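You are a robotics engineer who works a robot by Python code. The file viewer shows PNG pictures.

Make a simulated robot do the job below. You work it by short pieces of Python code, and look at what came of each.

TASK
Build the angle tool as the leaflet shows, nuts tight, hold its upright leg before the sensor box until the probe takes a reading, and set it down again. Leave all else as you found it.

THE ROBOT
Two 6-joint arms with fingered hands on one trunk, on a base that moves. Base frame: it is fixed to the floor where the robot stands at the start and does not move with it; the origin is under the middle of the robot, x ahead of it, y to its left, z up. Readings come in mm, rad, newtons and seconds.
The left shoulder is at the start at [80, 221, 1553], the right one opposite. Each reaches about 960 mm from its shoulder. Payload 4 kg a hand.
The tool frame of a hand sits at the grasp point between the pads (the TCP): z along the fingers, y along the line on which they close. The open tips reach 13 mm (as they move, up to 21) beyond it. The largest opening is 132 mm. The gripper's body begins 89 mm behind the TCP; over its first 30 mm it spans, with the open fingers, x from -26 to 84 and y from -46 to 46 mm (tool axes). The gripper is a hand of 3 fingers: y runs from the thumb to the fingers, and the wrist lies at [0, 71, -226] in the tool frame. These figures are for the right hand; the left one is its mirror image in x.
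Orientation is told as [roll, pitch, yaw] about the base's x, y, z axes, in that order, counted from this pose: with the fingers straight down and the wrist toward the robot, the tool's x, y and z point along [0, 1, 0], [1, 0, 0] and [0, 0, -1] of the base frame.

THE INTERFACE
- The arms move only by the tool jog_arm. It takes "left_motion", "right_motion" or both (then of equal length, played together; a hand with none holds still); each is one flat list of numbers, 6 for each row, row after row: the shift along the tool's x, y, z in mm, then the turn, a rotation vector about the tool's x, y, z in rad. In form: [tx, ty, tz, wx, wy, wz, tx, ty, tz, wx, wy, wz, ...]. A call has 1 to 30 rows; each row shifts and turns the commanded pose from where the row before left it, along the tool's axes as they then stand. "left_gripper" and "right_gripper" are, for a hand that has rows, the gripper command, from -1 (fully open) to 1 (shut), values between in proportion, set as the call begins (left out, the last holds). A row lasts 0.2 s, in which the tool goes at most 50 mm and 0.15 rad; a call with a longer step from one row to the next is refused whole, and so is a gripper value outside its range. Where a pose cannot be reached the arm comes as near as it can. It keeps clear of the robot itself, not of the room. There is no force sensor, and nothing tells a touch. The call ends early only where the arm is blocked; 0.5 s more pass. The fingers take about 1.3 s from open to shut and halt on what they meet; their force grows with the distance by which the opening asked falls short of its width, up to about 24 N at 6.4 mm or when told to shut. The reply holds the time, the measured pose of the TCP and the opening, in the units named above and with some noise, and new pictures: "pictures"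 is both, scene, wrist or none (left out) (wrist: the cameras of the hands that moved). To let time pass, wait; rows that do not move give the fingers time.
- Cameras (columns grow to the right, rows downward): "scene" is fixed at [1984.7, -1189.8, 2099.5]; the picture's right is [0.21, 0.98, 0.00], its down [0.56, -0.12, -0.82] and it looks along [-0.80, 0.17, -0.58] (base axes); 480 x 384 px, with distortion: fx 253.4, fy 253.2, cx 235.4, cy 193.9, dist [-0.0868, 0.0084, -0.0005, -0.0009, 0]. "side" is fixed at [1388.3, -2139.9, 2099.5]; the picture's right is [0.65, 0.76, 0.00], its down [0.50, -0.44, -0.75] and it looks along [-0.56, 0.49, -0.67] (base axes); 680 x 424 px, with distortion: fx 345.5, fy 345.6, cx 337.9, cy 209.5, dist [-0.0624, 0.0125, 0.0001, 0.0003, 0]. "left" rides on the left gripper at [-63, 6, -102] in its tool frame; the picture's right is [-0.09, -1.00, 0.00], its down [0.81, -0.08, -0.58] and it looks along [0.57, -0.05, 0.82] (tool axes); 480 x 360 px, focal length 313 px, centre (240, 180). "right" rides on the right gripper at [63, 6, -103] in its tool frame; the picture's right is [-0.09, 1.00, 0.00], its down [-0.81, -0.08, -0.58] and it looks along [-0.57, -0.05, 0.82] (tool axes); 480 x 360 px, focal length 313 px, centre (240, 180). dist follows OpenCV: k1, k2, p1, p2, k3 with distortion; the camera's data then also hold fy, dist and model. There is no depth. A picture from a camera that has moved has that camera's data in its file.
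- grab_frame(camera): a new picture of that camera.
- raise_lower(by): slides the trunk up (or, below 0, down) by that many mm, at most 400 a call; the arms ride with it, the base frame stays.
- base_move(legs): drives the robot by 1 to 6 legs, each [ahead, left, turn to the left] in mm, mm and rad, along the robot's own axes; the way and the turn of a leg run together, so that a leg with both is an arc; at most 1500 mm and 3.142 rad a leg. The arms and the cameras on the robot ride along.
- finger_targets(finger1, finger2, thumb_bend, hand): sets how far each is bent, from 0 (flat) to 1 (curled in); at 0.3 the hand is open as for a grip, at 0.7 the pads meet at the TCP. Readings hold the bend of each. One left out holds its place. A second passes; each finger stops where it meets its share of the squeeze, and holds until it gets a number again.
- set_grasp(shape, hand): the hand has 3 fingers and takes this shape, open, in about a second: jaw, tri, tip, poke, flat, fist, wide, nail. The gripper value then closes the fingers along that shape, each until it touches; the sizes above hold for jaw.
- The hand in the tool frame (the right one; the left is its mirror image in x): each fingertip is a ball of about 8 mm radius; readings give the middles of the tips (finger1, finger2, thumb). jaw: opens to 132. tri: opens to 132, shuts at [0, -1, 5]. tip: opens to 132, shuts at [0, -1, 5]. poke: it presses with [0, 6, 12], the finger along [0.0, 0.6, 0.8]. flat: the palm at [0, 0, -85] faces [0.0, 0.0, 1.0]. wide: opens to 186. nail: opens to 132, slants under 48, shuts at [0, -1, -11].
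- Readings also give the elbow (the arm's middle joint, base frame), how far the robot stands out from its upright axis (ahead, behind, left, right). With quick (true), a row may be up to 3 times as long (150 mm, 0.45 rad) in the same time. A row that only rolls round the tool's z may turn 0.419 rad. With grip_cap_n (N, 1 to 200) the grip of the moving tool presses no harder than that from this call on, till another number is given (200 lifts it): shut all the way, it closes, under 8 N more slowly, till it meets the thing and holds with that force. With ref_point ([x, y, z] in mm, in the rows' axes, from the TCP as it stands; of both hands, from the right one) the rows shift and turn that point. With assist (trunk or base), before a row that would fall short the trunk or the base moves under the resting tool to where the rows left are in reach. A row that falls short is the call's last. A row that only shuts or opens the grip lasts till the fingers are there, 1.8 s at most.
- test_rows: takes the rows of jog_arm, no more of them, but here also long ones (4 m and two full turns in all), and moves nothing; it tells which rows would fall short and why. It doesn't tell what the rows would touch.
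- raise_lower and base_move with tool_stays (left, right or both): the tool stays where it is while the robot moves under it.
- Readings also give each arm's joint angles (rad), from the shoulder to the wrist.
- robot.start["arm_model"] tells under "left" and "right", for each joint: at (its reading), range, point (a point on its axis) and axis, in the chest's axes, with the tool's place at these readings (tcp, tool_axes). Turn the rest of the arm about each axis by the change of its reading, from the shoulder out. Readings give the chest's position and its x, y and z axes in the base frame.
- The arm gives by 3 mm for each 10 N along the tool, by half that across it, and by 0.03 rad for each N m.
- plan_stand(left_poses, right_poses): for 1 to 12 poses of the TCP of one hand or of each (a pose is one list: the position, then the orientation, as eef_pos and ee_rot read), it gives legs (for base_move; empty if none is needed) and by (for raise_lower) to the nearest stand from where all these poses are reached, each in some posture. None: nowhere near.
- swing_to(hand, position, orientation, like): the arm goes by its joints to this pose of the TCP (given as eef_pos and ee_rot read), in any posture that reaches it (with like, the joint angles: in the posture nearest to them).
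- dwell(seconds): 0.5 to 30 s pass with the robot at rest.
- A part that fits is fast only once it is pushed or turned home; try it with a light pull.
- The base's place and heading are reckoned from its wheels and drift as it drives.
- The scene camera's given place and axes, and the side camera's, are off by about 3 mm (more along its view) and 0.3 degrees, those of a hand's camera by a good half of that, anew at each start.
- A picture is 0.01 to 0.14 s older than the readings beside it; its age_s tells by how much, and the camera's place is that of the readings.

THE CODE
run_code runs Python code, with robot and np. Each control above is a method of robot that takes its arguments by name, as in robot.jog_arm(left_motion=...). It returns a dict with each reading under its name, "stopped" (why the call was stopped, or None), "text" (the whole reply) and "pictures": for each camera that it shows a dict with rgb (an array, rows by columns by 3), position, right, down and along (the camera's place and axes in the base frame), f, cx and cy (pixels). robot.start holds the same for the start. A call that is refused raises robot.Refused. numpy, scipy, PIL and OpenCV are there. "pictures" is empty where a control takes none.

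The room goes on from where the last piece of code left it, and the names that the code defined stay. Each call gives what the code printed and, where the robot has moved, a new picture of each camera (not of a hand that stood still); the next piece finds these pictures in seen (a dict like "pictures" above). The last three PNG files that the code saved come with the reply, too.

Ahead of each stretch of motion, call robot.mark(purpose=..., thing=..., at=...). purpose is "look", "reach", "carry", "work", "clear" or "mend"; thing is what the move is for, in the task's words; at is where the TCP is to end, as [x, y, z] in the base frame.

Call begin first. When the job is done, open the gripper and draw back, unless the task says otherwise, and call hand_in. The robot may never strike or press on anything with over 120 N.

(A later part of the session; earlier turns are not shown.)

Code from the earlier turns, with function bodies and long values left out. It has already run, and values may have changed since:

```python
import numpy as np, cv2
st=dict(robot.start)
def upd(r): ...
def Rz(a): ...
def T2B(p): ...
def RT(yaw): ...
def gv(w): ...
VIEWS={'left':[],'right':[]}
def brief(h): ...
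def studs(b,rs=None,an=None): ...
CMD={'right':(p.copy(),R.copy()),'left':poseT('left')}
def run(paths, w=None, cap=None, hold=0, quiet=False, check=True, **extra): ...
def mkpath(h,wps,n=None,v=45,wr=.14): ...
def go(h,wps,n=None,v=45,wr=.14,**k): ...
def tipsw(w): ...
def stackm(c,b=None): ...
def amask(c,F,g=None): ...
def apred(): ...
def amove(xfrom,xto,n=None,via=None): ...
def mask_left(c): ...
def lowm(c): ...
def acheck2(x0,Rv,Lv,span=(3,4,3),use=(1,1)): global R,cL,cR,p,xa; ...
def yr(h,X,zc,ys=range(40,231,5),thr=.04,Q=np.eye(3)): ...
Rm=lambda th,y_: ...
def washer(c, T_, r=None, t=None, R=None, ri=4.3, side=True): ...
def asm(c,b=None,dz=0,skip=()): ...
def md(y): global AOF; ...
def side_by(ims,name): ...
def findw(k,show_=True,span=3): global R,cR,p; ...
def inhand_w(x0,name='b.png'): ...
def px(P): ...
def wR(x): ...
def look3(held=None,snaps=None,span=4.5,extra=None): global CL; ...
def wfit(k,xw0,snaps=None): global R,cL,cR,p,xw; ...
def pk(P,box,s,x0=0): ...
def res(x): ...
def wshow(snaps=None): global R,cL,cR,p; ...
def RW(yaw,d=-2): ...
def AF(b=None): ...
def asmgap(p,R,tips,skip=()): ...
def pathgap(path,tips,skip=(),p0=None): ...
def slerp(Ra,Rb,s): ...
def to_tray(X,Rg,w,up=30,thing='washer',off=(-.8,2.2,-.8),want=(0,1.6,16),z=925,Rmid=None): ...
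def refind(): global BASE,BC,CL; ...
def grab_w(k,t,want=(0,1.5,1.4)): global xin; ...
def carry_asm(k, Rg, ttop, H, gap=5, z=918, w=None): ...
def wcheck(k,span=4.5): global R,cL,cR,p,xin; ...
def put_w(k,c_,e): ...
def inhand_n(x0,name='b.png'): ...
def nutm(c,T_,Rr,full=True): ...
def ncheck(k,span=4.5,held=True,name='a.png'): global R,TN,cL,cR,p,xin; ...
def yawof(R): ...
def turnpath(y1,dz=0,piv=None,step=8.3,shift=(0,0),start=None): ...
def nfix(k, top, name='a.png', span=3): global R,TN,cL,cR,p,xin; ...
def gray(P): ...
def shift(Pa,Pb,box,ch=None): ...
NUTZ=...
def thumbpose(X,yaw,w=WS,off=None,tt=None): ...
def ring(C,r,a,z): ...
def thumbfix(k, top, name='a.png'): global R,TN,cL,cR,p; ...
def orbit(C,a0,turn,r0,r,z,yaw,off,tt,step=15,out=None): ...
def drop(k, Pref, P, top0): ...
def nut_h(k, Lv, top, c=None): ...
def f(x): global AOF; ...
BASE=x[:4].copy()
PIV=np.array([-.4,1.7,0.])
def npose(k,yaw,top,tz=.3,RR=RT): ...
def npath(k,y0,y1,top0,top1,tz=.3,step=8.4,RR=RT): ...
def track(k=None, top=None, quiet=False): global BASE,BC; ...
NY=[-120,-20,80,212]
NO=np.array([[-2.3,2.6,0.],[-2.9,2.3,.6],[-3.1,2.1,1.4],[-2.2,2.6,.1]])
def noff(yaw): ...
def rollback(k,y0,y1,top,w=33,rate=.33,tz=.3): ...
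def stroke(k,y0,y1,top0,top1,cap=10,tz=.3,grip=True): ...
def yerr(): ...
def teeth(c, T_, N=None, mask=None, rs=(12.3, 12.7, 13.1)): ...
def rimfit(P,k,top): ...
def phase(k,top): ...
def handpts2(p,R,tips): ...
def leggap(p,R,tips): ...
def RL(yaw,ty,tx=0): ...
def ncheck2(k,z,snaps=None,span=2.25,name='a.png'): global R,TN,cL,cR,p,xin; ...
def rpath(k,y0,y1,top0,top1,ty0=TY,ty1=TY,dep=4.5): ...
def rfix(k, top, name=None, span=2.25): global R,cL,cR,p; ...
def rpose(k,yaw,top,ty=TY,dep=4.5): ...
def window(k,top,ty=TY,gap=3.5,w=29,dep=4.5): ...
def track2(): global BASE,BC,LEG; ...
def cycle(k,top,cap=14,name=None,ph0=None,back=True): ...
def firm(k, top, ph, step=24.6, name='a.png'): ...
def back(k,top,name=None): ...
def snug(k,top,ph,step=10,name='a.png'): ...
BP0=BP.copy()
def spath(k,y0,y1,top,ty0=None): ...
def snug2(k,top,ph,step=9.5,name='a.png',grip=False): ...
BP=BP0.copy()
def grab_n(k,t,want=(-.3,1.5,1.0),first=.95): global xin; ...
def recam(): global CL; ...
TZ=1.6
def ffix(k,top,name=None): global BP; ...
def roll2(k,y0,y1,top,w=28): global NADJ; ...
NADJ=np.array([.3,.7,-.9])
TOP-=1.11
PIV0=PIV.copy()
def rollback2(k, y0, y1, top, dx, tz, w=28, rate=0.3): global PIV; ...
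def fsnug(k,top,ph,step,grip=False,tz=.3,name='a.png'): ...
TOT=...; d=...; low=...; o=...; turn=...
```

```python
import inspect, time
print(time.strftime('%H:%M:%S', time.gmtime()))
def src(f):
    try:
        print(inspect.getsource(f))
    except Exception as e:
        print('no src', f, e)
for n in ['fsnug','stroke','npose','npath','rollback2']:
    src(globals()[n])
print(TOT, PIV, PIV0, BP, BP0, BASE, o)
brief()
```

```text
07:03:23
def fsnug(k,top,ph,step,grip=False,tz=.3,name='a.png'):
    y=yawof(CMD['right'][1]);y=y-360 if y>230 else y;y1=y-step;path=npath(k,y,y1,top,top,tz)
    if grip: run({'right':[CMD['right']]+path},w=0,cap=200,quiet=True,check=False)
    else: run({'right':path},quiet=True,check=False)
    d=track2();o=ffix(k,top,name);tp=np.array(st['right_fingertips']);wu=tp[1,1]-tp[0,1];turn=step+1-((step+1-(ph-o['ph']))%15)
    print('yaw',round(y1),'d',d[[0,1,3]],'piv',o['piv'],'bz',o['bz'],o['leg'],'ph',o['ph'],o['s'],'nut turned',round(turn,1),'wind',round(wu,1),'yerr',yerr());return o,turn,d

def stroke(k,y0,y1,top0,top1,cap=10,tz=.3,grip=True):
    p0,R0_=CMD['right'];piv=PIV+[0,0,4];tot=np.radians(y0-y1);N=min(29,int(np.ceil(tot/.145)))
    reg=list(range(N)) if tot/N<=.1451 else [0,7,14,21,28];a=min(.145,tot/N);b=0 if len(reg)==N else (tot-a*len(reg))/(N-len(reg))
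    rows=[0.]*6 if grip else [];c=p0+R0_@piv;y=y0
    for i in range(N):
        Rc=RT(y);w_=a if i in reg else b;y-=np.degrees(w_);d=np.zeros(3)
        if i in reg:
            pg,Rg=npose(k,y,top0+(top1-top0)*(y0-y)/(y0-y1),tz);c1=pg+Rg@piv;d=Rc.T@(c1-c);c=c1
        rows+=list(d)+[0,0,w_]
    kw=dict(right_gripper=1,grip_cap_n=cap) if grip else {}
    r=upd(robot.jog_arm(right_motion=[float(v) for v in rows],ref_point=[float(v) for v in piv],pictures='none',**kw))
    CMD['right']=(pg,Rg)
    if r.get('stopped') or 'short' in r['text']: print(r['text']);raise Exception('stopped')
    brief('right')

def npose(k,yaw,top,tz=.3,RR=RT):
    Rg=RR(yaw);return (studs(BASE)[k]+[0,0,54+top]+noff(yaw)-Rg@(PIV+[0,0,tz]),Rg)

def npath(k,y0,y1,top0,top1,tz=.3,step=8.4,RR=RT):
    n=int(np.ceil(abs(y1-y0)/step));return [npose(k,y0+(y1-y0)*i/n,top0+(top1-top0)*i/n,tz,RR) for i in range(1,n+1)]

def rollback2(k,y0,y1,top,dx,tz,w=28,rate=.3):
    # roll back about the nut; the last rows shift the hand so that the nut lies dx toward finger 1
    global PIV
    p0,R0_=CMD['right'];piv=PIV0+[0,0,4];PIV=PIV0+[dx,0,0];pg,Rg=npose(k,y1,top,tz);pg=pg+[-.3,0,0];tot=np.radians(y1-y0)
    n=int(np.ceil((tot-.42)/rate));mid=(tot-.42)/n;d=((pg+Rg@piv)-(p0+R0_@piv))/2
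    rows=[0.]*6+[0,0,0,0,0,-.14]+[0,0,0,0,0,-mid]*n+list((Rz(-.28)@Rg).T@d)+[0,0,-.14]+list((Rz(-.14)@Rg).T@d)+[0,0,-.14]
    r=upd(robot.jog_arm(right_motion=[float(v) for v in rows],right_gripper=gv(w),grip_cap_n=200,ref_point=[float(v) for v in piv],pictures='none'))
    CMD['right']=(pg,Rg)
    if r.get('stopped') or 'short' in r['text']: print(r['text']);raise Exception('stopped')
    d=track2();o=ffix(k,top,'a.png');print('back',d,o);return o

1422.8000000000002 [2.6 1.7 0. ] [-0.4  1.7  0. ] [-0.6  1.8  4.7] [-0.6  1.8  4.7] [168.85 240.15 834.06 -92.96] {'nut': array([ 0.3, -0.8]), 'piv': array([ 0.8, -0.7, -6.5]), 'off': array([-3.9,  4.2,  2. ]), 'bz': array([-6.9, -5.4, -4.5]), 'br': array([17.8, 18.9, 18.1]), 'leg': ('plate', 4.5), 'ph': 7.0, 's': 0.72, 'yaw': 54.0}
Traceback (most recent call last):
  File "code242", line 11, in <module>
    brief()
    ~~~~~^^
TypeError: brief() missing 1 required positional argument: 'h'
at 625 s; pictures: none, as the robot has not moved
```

```python
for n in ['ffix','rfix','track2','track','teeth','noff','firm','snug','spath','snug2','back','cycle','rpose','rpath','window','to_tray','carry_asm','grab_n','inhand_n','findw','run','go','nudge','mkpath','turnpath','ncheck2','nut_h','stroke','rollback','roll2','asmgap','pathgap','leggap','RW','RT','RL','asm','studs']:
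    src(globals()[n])
brief('right')
```

```text
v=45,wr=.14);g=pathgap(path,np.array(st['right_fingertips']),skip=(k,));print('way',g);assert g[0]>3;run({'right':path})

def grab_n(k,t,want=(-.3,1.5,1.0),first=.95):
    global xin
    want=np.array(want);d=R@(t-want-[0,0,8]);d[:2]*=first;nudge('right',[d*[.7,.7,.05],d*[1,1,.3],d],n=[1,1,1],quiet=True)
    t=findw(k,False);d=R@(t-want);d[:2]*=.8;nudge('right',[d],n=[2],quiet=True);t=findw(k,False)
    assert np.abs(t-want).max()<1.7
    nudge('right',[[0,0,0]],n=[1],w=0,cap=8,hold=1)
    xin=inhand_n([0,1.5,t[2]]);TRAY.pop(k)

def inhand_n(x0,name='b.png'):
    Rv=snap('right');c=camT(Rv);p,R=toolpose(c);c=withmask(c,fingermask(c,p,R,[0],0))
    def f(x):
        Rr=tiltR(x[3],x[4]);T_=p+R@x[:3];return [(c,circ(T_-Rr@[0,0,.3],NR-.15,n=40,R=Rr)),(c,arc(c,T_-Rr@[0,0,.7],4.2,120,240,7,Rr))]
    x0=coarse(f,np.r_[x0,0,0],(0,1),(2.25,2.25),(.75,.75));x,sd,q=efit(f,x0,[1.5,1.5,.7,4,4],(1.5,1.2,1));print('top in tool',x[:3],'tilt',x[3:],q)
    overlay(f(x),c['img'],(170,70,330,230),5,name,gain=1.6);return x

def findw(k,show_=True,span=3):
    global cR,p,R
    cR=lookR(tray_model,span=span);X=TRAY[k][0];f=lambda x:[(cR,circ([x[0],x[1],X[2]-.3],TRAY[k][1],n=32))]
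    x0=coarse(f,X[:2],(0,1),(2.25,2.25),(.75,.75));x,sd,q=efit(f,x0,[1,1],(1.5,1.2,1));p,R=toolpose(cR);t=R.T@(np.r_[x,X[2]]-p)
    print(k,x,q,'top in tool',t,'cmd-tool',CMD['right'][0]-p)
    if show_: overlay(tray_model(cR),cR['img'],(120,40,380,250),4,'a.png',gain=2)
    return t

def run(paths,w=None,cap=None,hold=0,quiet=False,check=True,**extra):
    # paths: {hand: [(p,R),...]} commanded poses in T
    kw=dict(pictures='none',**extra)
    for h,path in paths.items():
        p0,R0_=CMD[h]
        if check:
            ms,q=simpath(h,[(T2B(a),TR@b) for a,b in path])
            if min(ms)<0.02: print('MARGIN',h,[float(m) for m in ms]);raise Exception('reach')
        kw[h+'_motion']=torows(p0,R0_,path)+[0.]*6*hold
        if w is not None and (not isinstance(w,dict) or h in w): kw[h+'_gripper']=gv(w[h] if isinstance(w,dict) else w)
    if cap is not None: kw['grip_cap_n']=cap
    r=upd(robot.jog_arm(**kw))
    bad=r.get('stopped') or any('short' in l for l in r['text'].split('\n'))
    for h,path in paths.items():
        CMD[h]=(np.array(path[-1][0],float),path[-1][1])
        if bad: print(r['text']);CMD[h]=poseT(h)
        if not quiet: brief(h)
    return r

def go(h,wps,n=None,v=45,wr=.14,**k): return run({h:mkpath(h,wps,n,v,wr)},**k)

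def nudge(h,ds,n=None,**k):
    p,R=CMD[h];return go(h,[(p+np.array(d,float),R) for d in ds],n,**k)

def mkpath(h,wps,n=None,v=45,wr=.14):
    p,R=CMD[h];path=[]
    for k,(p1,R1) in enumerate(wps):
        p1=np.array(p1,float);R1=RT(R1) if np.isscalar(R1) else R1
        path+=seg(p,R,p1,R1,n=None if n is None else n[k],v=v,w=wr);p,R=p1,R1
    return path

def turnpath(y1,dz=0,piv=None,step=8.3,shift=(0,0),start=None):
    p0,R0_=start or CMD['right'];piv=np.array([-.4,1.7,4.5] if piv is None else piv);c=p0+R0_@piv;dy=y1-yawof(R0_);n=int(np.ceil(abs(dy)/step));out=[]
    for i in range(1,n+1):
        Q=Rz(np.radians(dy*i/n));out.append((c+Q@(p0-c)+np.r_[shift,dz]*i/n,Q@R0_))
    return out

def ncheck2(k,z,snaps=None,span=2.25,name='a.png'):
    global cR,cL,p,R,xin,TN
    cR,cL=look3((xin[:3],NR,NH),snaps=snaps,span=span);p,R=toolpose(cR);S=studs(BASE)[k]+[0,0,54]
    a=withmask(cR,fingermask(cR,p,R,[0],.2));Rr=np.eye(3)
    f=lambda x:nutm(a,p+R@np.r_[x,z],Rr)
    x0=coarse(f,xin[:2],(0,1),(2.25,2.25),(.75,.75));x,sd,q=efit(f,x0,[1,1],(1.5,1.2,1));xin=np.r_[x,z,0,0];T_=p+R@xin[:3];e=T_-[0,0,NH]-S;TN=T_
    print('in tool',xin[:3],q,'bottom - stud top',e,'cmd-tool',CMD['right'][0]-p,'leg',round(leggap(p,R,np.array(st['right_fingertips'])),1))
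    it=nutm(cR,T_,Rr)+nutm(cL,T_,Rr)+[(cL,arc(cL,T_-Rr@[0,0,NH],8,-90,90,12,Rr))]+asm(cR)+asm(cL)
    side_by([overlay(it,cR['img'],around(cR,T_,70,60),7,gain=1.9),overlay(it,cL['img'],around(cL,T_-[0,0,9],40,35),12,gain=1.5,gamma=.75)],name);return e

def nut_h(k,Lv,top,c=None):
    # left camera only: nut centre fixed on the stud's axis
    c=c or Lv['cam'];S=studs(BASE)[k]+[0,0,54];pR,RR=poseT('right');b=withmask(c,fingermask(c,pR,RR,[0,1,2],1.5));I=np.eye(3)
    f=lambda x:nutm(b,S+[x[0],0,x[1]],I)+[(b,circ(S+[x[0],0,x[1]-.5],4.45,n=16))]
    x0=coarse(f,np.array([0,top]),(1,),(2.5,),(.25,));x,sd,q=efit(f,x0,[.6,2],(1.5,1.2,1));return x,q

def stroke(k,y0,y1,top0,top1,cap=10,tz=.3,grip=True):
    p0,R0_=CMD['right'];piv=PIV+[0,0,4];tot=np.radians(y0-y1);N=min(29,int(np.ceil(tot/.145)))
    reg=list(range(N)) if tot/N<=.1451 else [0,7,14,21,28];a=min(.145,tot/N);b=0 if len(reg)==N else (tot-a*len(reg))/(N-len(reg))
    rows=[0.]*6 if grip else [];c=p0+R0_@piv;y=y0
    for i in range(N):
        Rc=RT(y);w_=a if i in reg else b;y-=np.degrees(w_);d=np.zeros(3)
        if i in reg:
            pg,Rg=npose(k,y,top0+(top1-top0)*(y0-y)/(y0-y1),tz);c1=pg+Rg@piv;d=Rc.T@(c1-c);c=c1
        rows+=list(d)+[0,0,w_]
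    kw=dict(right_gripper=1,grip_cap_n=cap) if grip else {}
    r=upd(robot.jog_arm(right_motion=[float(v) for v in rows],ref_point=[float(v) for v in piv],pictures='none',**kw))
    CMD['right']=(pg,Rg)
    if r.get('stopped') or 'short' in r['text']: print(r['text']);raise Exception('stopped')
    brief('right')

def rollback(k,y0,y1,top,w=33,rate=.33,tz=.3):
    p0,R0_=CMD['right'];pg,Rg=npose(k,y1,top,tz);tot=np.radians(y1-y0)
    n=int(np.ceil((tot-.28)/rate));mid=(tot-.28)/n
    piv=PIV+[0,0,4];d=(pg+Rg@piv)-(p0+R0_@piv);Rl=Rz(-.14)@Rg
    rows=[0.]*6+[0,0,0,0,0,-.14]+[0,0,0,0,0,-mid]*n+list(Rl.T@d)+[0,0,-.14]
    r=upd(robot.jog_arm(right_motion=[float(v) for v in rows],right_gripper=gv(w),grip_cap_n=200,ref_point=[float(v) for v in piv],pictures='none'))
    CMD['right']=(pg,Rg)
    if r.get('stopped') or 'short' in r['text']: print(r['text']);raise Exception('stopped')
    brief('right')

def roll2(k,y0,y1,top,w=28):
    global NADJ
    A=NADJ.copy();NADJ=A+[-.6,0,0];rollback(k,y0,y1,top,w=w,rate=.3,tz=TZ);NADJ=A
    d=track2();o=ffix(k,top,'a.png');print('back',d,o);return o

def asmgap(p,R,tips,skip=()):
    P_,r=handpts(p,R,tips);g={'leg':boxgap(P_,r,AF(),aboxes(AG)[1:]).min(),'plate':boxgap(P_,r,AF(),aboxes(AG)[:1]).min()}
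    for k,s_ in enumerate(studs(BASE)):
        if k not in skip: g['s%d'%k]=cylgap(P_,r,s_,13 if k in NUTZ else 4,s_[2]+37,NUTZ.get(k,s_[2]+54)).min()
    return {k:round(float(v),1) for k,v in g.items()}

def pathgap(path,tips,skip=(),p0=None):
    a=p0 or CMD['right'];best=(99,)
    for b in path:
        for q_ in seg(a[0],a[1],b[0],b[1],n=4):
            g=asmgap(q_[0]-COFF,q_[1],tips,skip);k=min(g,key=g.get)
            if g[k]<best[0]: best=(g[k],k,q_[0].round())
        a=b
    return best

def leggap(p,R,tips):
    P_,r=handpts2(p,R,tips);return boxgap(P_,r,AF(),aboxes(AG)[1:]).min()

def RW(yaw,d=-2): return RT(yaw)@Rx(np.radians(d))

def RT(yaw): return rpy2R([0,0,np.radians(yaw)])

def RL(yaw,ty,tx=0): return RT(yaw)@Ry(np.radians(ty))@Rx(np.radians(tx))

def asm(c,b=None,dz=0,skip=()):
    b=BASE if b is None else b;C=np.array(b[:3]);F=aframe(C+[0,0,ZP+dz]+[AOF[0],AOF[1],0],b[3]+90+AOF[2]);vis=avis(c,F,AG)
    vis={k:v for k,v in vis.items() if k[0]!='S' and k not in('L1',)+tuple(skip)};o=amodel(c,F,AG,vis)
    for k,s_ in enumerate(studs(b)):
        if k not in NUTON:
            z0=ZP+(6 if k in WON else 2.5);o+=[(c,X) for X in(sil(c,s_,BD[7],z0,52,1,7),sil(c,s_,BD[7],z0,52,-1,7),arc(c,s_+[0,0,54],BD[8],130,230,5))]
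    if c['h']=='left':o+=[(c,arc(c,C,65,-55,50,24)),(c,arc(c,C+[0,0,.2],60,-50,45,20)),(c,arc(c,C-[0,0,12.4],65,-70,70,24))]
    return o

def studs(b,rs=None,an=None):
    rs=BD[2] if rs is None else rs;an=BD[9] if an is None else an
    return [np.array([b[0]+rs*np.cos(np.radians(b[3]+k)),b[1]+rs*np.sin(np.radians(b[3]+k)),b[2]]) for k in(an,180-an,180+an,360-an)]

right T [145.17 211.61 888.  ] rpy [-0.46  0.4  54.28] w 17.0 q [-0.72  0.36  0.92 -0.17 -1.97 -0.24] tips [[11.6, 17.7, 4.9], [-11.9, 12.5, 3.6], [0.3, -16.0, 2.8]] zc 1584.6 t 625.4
at 625 s; pictures: none, as the robot has not moved
```

```python
robot.mark(purpose='work',thing='knurled nut (near right): tighten',at=list(T2B(CMD['right'][0])))
o,turn,d=fsnug(3,2.45,o['ph'],12.5);TOT+=turn;print(TOT)
if turn>7 and np.abs(d[:2]).max()<1.5 and abs(d[3])<.8:
    o,turn,d=fsnug(3,2.4,o['ph'],12.5);TOT+=turn;print(TOT)
brief('right')
```

```text
yaw 42 d [-0.1  0.3 -0.3] piv [ 0.7 -0.7 -6.4] bz [-6.6 -5.2 -4.5] ('s0', 4.1) ph 11.8 0.75 nut turned 10.2 wind -5.2 yerr -0.21
1433.0000000000002
yaw 30 d [-0.8  0.8 -0.5] piv [ 1.4 -2.2 -6.3] bz [-6.5 -4.8 -4.4] ('s0', 4.4) ph 7.9 0.69 nut turned 3.9 wind -9.0 yerr -0.31
1436.9000000000003
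right T [142.57 210.23 888.4 ] rpy [-0.52  0.4  29.19] w 17.1 q [-0.65  0.37  0.92  0.09 -1.98  0.15] tips [[11.6, 17.7, 4.9], [-11.9, 8.7, 3.2], [0.3, -16.0, 2.8]] zc 1584.2 t 627.3
at 627 s; pictures: scene, right, side, a.png
```

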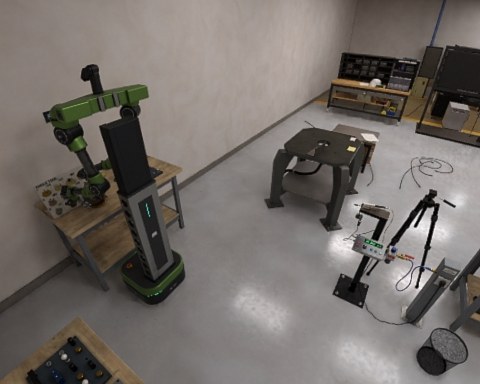

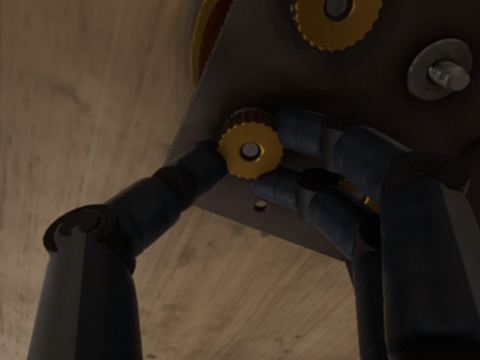

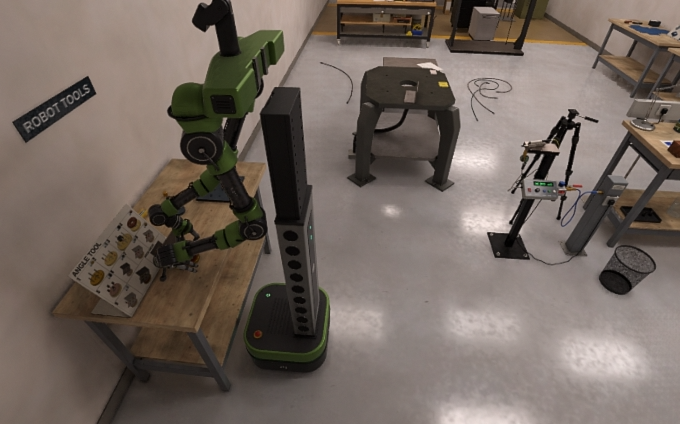

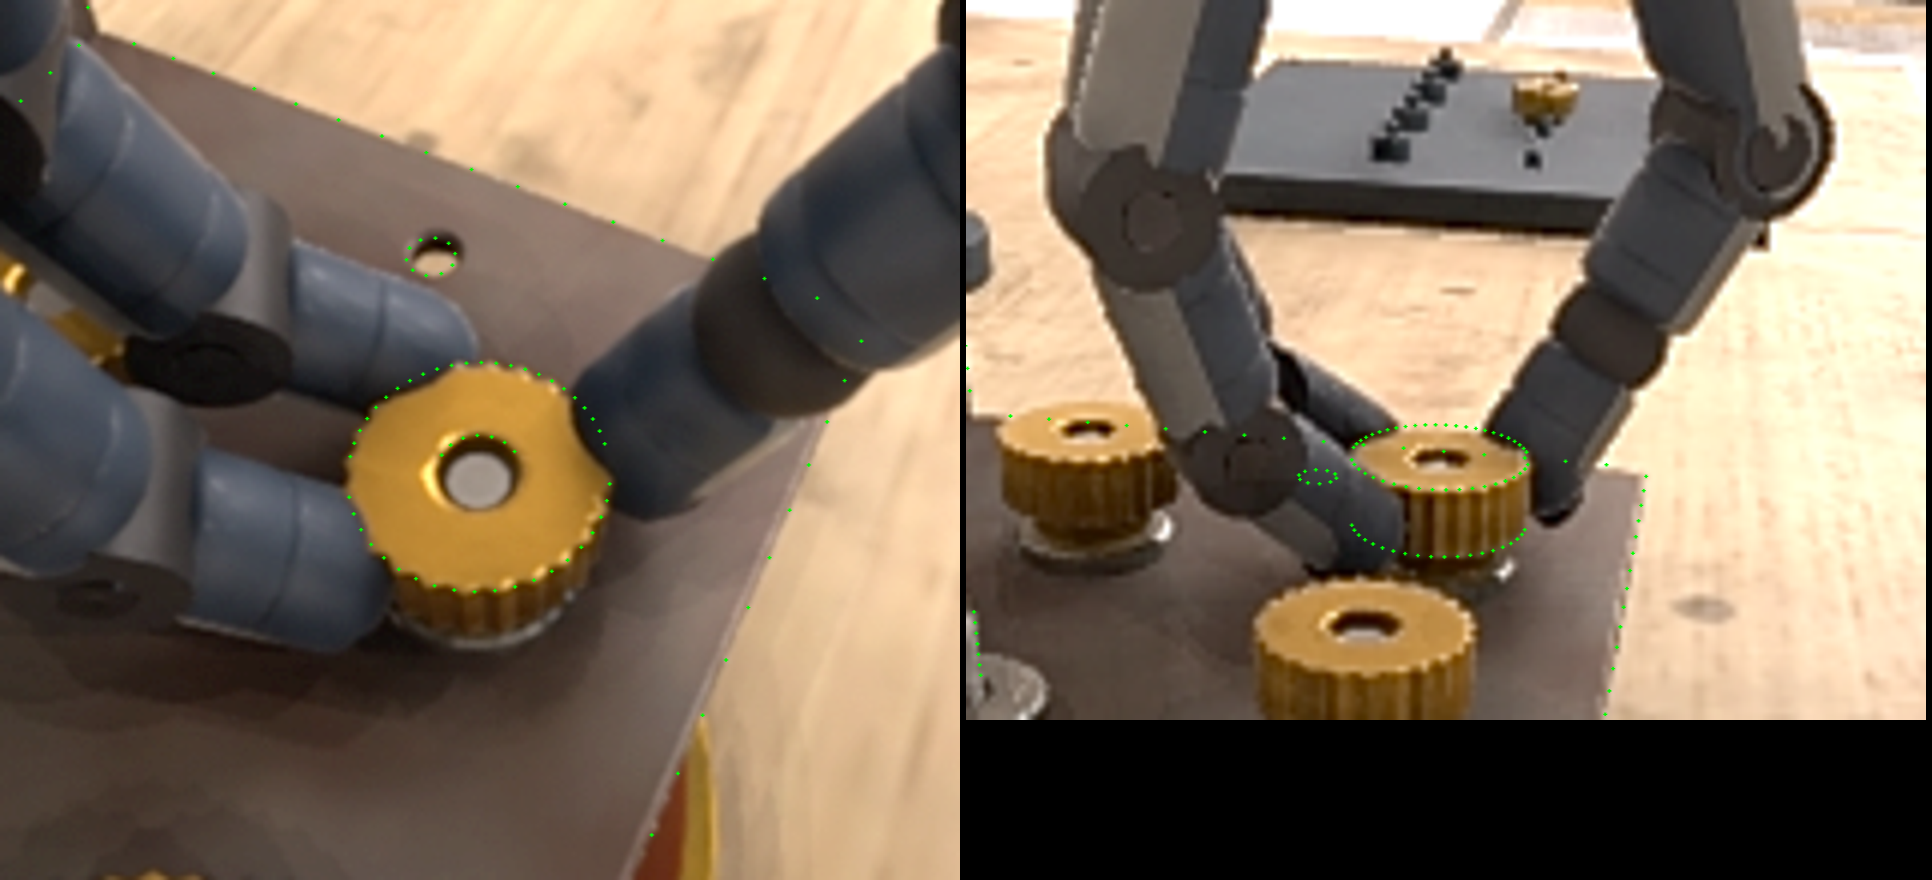

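```python
NUTZ[3]=890.45
S2=studs(BASE)[2]+[0,0,54];S3=studs(BASE)[3]+[0,0,54]
print('yaw', list(range(40,231,5)))
for S in (S3,S2):
    for dz in (2,12,22,26):
        print(dz, yr('right',S+[0,0,dz],1585))
print(NY,NO)
for y in range(20,140,10):
    p_,R_=npose(2,y,2.5);print(y,asmgap(p_-noff(y),R_,tipsw(28),skip=(2,)),asmgap(p_-noff(y),R_,tipsw(33),skip=(2,)))
```

```text
yaw [40, 45, 50, 55, 60, 65, 70, 75, 80, 85, 90, 95, 100, 105, 110, 115, 120, 125, 130, 135, 140, 145, 150, 155, 160, 165, 170, 175, 180, 185, 190, 195, 200, 205, 210, 215, 220, 225, 230]
2 ...################################....
12 ......#############################....
22 ........###########################....
26 ........###########################....
2 ####################################...
12 ####################################...
22 ####################################...
26 ....################################...
[-120, -20, 80, 212] [[-2.3  2.6  0. ]
 [-2.9  2.3  0.6]
 [-3.1  2.1  0.9]
 [-2.2  2.6  0.1]]
20 {'leg': 33.5, 'plate': 6.6, 's0': 36.2, 's1': 7.8, 's3': 27.8} {'leg': 32.8, 'plate': 6.6, 's0': 36.3, 's1': 6.5, 's3': 28.0}
30 {'leg': 35.0, 'plate': 6.6, 's0': 40.3, 's1': 8.8, 's3': 23.1} {'leg': 34.3, 'plate': 6.6, 's0': 40.7, 's1': 7.8, 's3': 23.0}
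40 {'leg': 37.9, 'plate': 6.6, 's0': 44.3, 's1': 11.7, 's3': 18.2} {'leg': 37.3, 'plate': 6.6, 's0': 45.2, 's1': 11.1, 's3': 17.8}
50 {'leg': 42.0, 'plate': 6.6, 's0': 48.6, 's1': 15.6, 's3': 13.6} {'leg': 41.5, 'plate': 6.6, 's0': 49.9, 's1': 15.4, 's3': 12.7}
60 {'leg': 47.4, 'plate': 6.6, 's0': 47.8, 's1': 19.8, 's3': 9.6} {'leg': 47.0, 'plate': 6.6, 's0': 47.9, 's1': 19.9, 's3': 8.3}
70 {'leg': 53.8, 'plate': 6.6, 's0': 42.8, 's1': 23.7, 's3': 6.8} {'leg': 53.5, 'plate': 6.6, 's0': 42.5, 's1': 24.2, 's3': 5.1}
80 {'leg': 61.0, 'plate': 6.6, 's0': 37.6, 's1': 27.8, 's3': 5.6} {'leg': 60.9, 'plate': 6.6, 's0': 37.0, 's1': 28.8, 's3': 3.7}
90 {'leg': 68.7, 'plate': 6.6, 's0': 32.6, 's1': 32.1, 's3': 6.2} {'leg': 68.7, 'plate': 6.6, 's0': 31.8, 's1': 33.5, 's3': 4.4}
100 {'leg': 67.1, 'plate': 6.6, 's0': 28.3, 's1': 36.5, 's3': 8.4} {'leg': 67.0, 'plate': 6.6, 's0': 27.1, 's1': 38.2, 's3': 6.9}
110 {'leg': 58.6, 'plate': 6.6, 's0': 24.9, 's1': 33.3, 's3': 12.1} {'leg': 58.3, 'plate': 6.6, 's0': 23.6, 's1': 33.6, 's3': 10.9}
120 {'leg': 50.7, 'plate': 6.6, 's0': 23.1, 's1': 28.8, 's3': 16.7} {'leg': 50.3, 'plate': 6.6, 's0': 21.6, 's1': 28.7, 's3': 15.8}
130 {'leg': 43.8, 'plate': 6.6, 's0': 23.0, 's1': 24.1, 's3': 21.7} {'leg': 43.3, 'plate': 6.6, 's0': 21.5, 's1': 23.7, 's3': 21.1}
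at 627 s; pictures: none, as the robot has not moved
```

```python
y0=yawof(CMD['right'][1]);print(y0)
robot.mark(purpose='clear',thing='knurled nut (near right)',at=list(T2B(S3+[0,0,24])))
p0,R0_=CMD['right'];piv=PIV0+[0,0,4];PIV=PIV0.copy();y1=88
pg,Rg=npose(3,y1,2.45,.3);tot=np.radians(y1-y0);d=((pg+Rg@piv)-(p0+R0_@piv))
mid=(tot-.28)/3
rows=[0.]*6+list(R0_.T@d)+[0,0,-.14]+[0,0,0,0,0,-mid]*3+[0,0,0,0,0,-.14]
r=upd(robot.jog_arm(right_motion=[float(v) for v in rows],right_gripper=gv(31),grip_cap_n=200,ref_point=[float(v) for v in piv],pictures='none'))
CMD['right']=(pg,Rg);print(r.get('stopped'),'short' in r['text']);brief('right')
PIV=PIV0+[3,0,0]
pt,Rt=npose(2,108,2.6,.3)
robot.mark(purpose='reach',thing='knurled nut (near left)',at=list(T2B(pt)))
path=mkpath('right',[(pg+[0,0,21],RT(94)),(pt+[0,0,21],RT(106)),(pt+[0,0,12],Rt)],n=[1,2,1])
print(pathgap(path,tipsw(31)), pathgap(path,tipsw(31),skip=(2,3)))
run({'right':path})
d=track2();o=ffix(2,2.6,'a.png');print(d,o)
```

```text
29.500000000000018
None False
right T [139.47 214.07 889.5 ] rpy [ 0.11  0.69 87.46] w 29.9 q [-0.8   0.29  1.02 -0.47 -1.86 -0.73] tips [[11.5, 24.5, 4.7], [-12.5, 24.0, 5.4], [0.1, -24.2, 3.2]] zc 1584.3 t 630.0
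(3.1, 's3', array([137., 215., 896.])) (11.0, 'plate', array([137., 215., 896.]))
right T [146.18 269.19 901.4 ] rpy [  0.29   0.63 107.11] w 29.9 q [-0.9   0.38  0.93 -0.57 -1.74 -0.94] tips [[11.5, 24.5, 4.7], [-12.5, 24.0, 5.4], [0.1, -24.2, 3.2]] zc 1584.6 t 631.3
[ 0.   0.9  0.  -0.2] {'nut': array([-0.5, -1. ]), 'piv': array([-0.5, -1. ,  6.1]), 'off': array([-1.7,  4.5,  1.4]), 'bz': array([6. , 5.3, 7.7]), 'br': array([24. , 25.9, 26.7]), 'leg': ('s3', 13.0), 'ph': 13.4, 's': 0.65, 'yaw': 107.1}
at 631 s; pictures: scene, right, side, a.png
```

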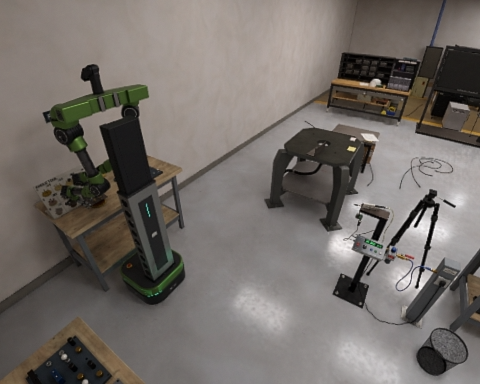

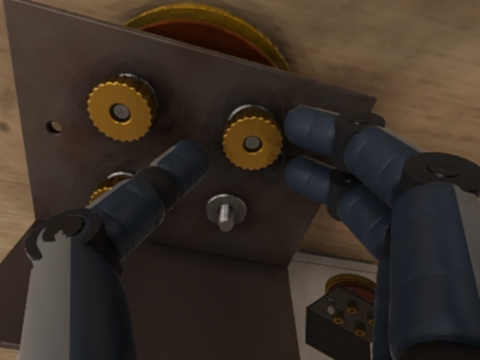

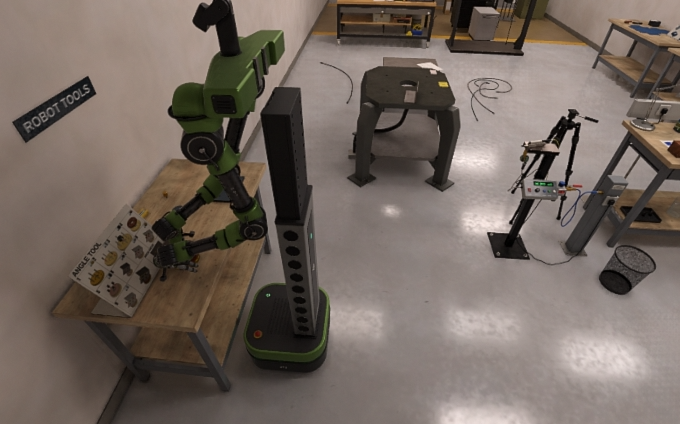

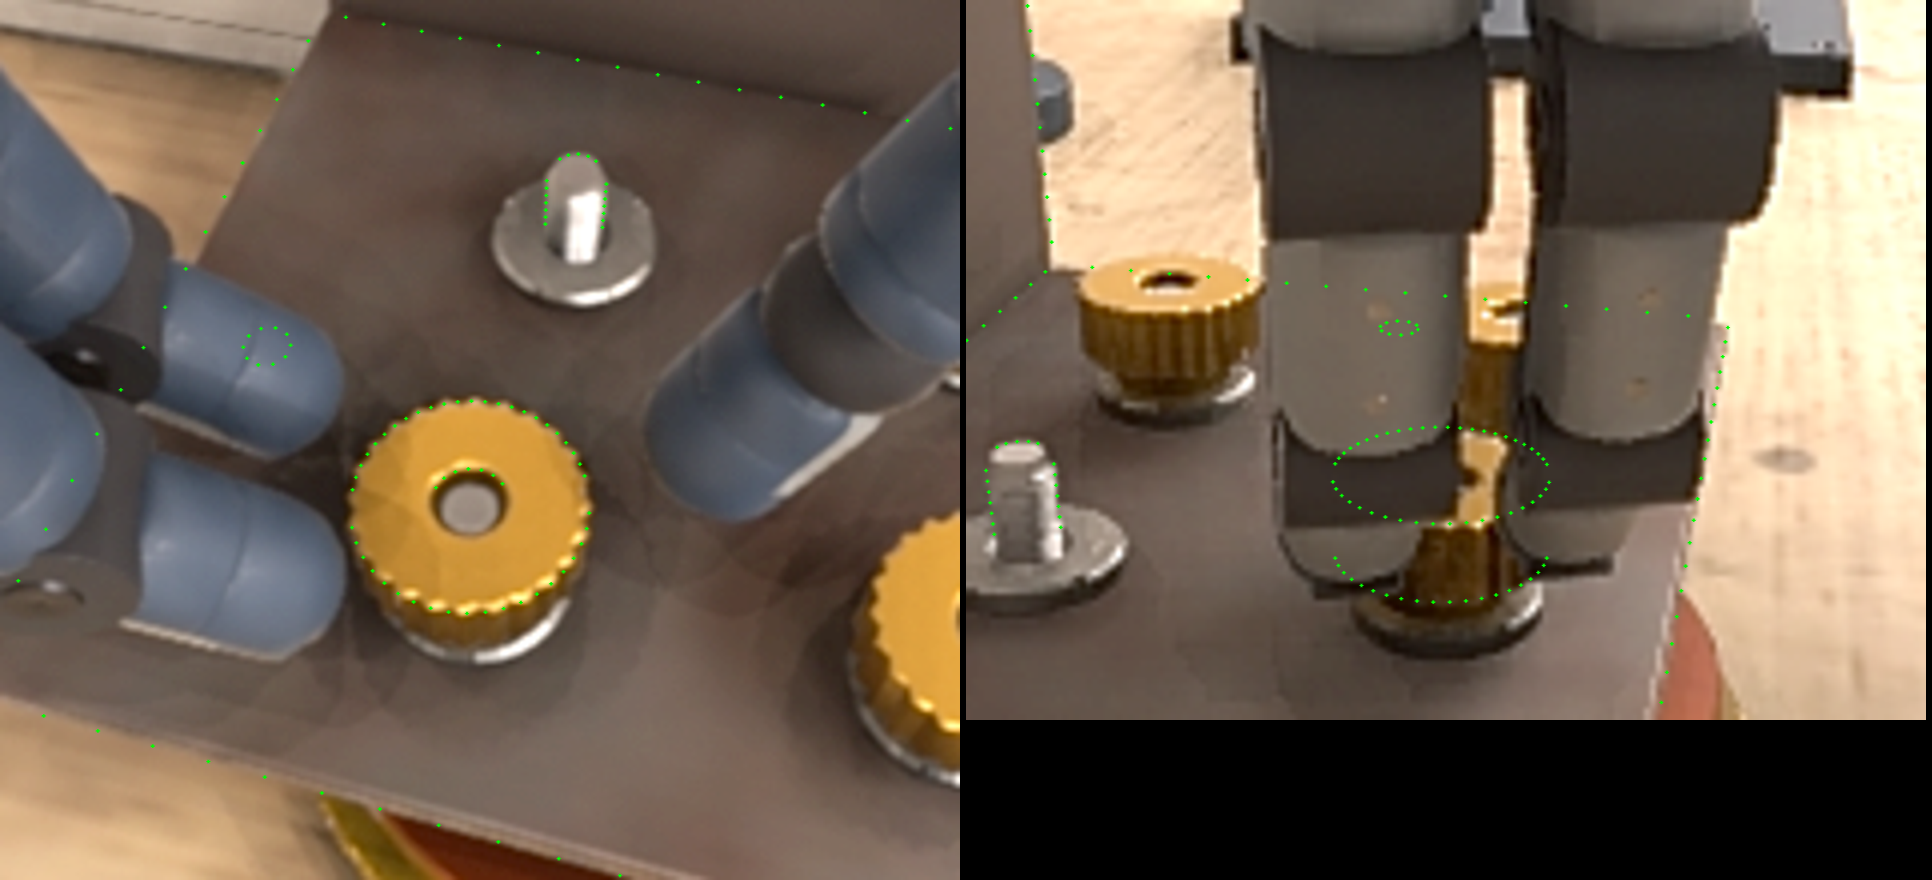

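```python
NADJ=NADJ+[.4,.8,0]
pt,Rt=npose(2,108,2.6,.3)
go('right',[(pt,Rt)],n=[1],quiet=True)
d=track2();o=ffix(2,2.6,'a.png');print(d,o)
if np.abs(o['piv'][:2]).max()<1.3 and -7.2<o['piv'][2]<-4:
    robot.mark(purpose='work',thing='knurled nut (near left): tighten',at=list(T2B(pt)))
    TOT=1390
    o,turn,d=fsnug(2,2.55,o['ph'],13.5,grip=True);TOT+=turn;print(TOT)
    if turn>7 and abs(d[3])<.8:
        o,turn,d=fsnug(2,2.5,o['ph'],12.5);TOT+=turn;print(TOT)
    if turn>7 and abs(d[3])<.8:
        o,turn,d=fsnug(2,2.5,o['ph'],12.5);TOT+=turn;print(TOT)
brief('right')
```

```text
[-0.3 -0.4  0.  -0.2] {'nut': array([-0.9, -0.2]), 'piv': array([ 0.9,  0.8, -6.2]), 'off': array([-2.1,  3.3,  1.7]), 'bz': array([-6.5, -7.2, -4.5]), 'br': array([24.5, 27.9, 25.7]), 'leg': ('plate', 4.2), 'ph': 13.6, 's': 0.66, 'yaw': 107.3}
yaw 94 d [-0.4  0.2 -0.1] piv [ 2.4 -0.4 -7.6] bz [-7.6 -6.9 -5.8] ('plate', 3.7) ph 11.6 0.64 nut turned 2.0 wind -7.8 yerr -0.4
1392.0
right T [148.71 270.35 888.3 ] rpy [-0.17  0.63 94.1 ] w 15.7 q [-0.88  0.45  0.78 -0.48 -1.76 -0.72] tips [[12.0, 18.6, 4.6], [-12.3, 10.8, 4.0], [-0.3, -14.5, 3.0]] zc 1585.2 t 633.7
at 634 s; pictures: scene, right, side, a.png
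```

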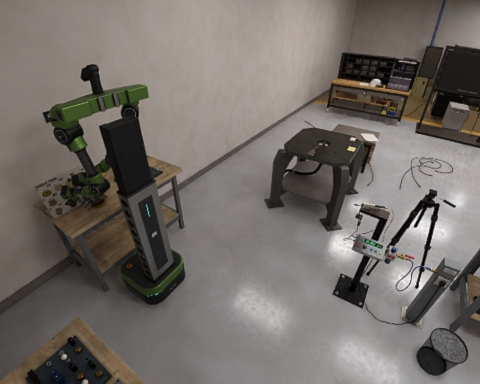

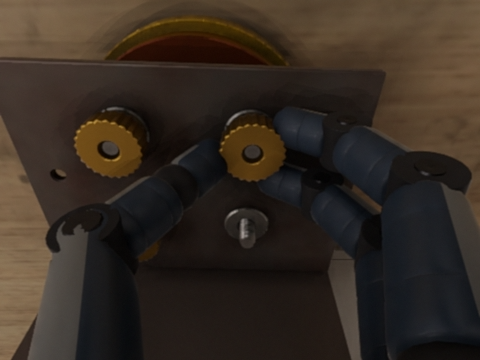

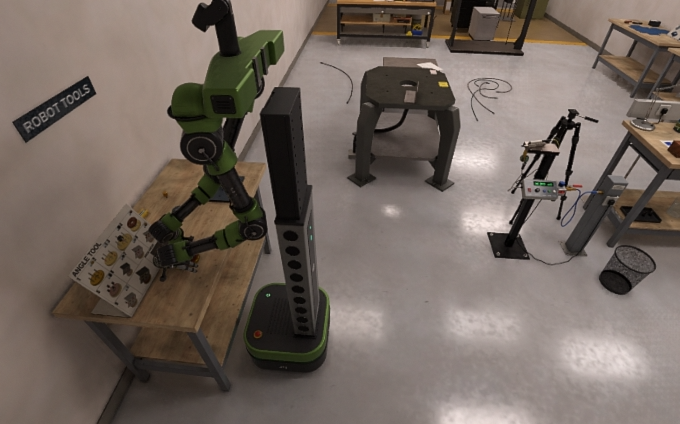

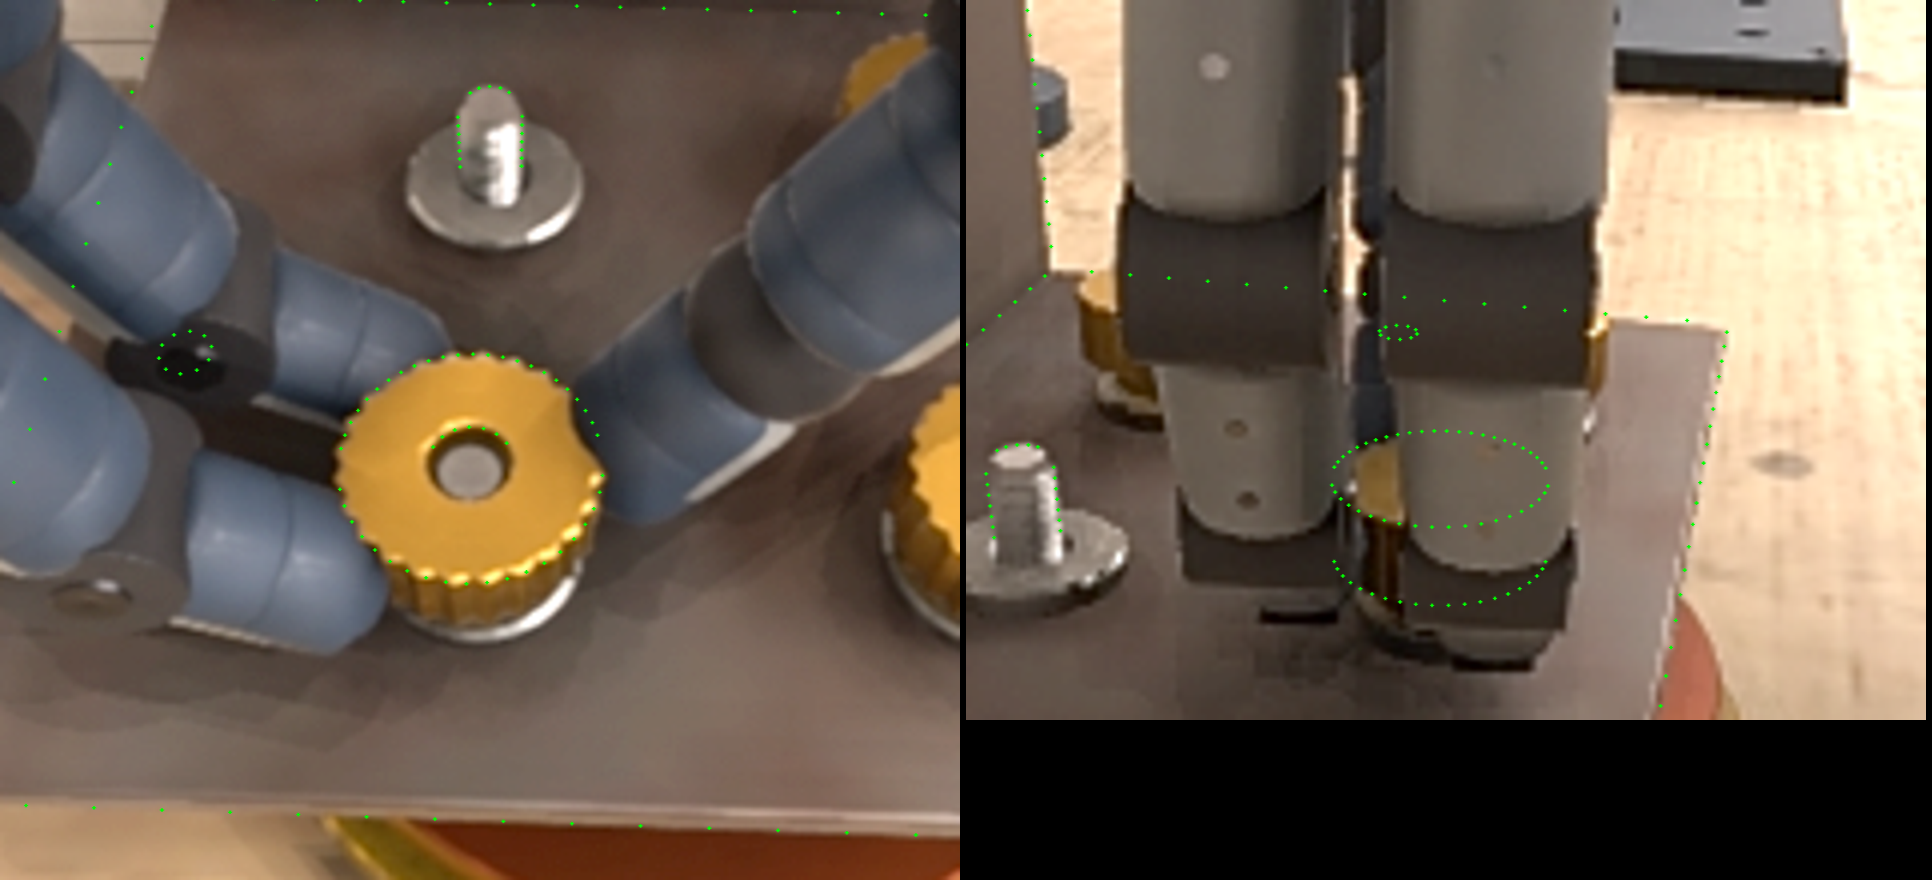

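```python
NADJ=NADJ+[-1.8,0,.6]
o,turn,d=fsnug(2,2.55,o['ph'],10);TOT+=turn;print(TOT)
brief('right')
x,q=nut_h(2,track(quiet=True)[2],2.5);print(x,q)
```

```text
yaw 84 d [-1.6  0.2 -1.8] piv [ 1.4 -1.  -7.4] bz [-7.5 -6.2 -5.6] ('plate', 3.9) ph 10.3 0.63 nut turned 1.3 wind -6.5 yerr -0.42
1393.3
right T [146.44 270.75 888.8 ] rpy [-0.23  0.57 84.08] w 16.6 q [-0.86  0.48  0.73 -0.39 -1.8  -0.58] tips [[12.0, 18.6, 4.6], [-12.0, 12.1, 3.5], [-0.3, -14.5, 3.0]] zc 1585.2 t 634.7
[-0.17  3.08] (0.06, 2)
at 635 s; pictures: scene, right, side, a.png
```

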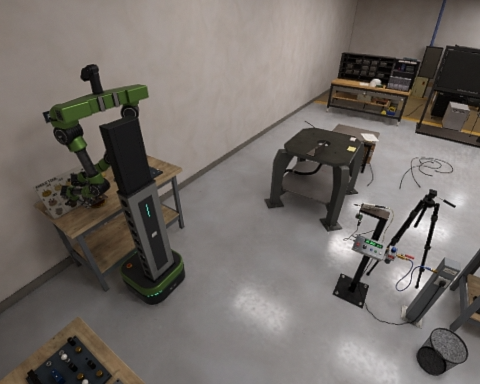

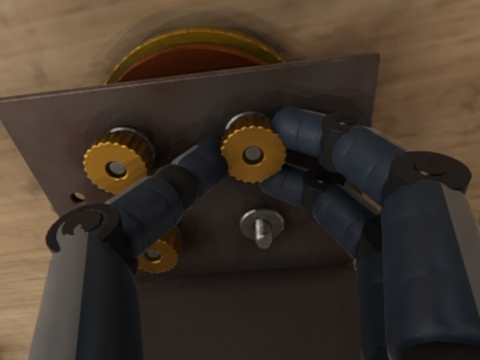

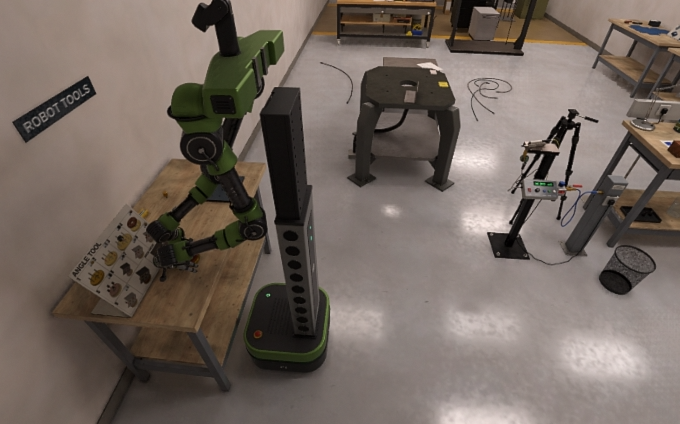

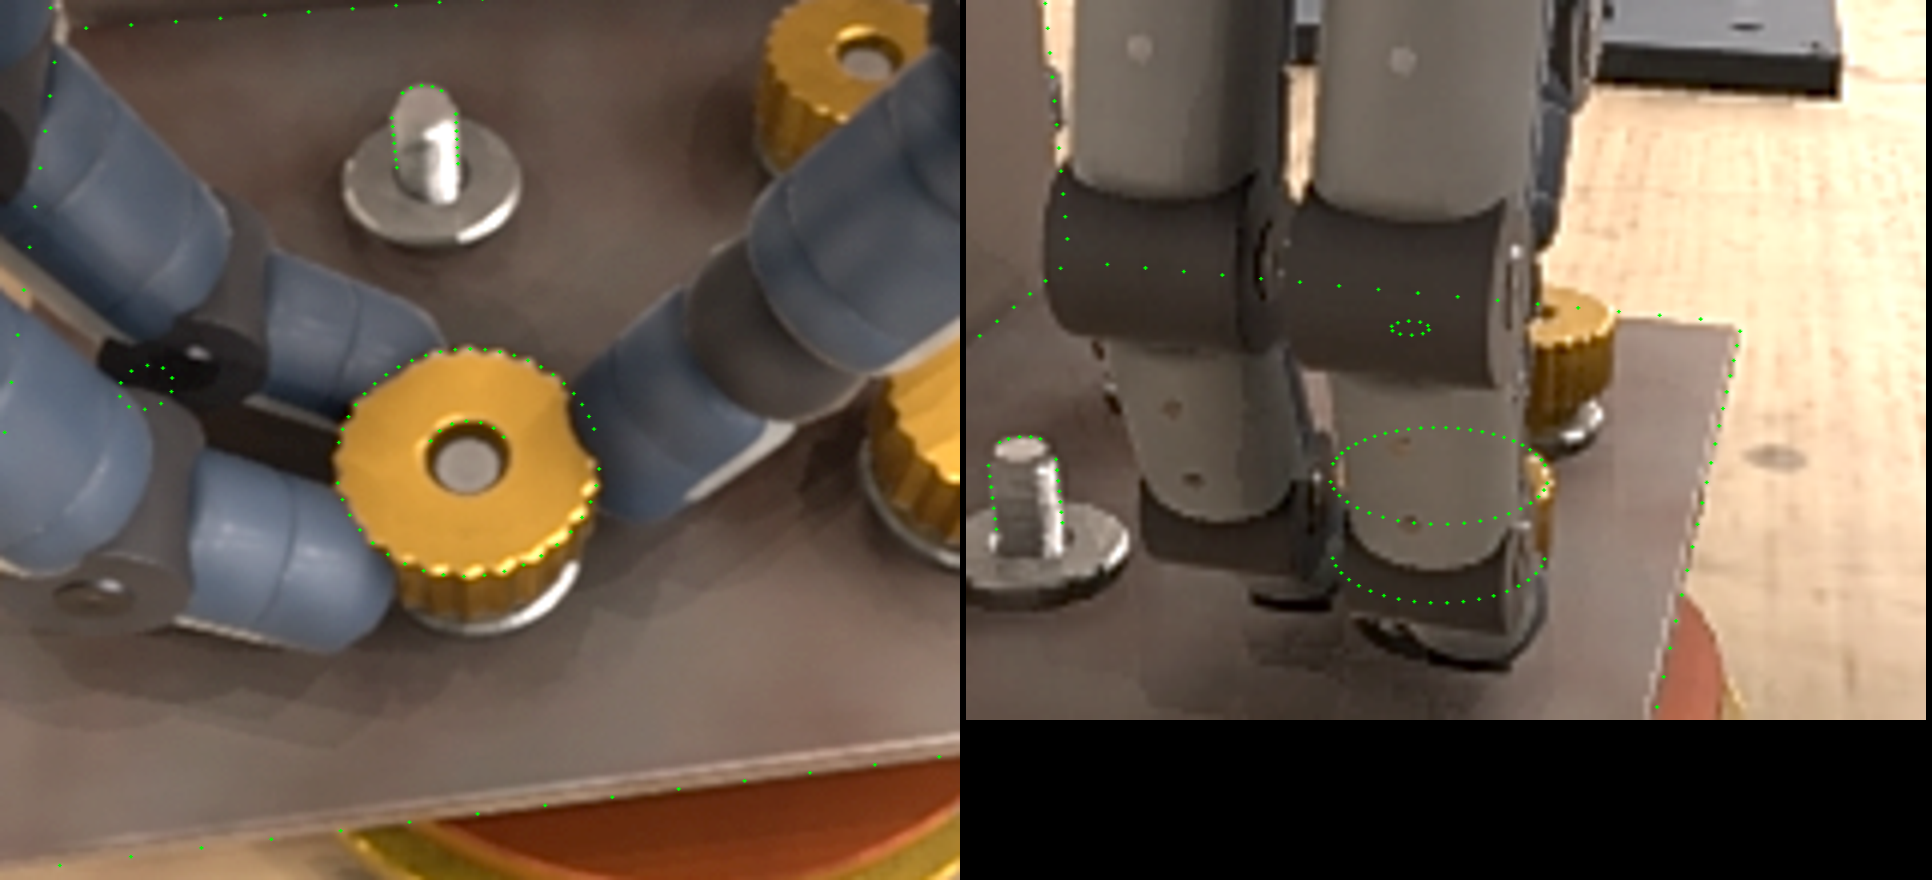

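```python
print(BASE,NADJ)
y=yawof(CMD['right'][1]);PIV=PIV0+[2,0,0]
NADJ=NADJ+[.5,.3,.3]
run({'right':[CMD['right']]+npath(2,y,100,2.55,2.55)},w=28,cap=200,quiet=True)
d=track2();o=ffix(2,2.55,'a.png');print(d,o,BASE)
```

```text
[166.33 240.98 834.06 -95.58] [-1.1  1.5 -0.3]
[0.5 0.6 0.  0.5] {'nut': array([-0.4, -1.1]), 'piv': array([-1. ,  0.5, -5.5]), 'off': array([-2.3,  4.5,  1.8]), 'bz': array([-5.7, -5.5, -4.4]), 'br': array([22.7, 22.8, 24. ]), 'leg': ('plate', 5.7), 'ph': 10.0, 's': 0.64, 'yaw': 98.8} [166.62 241.19 834.06 -95.3 ]
at 636 s; pictures: scene, right, side, a.png
```

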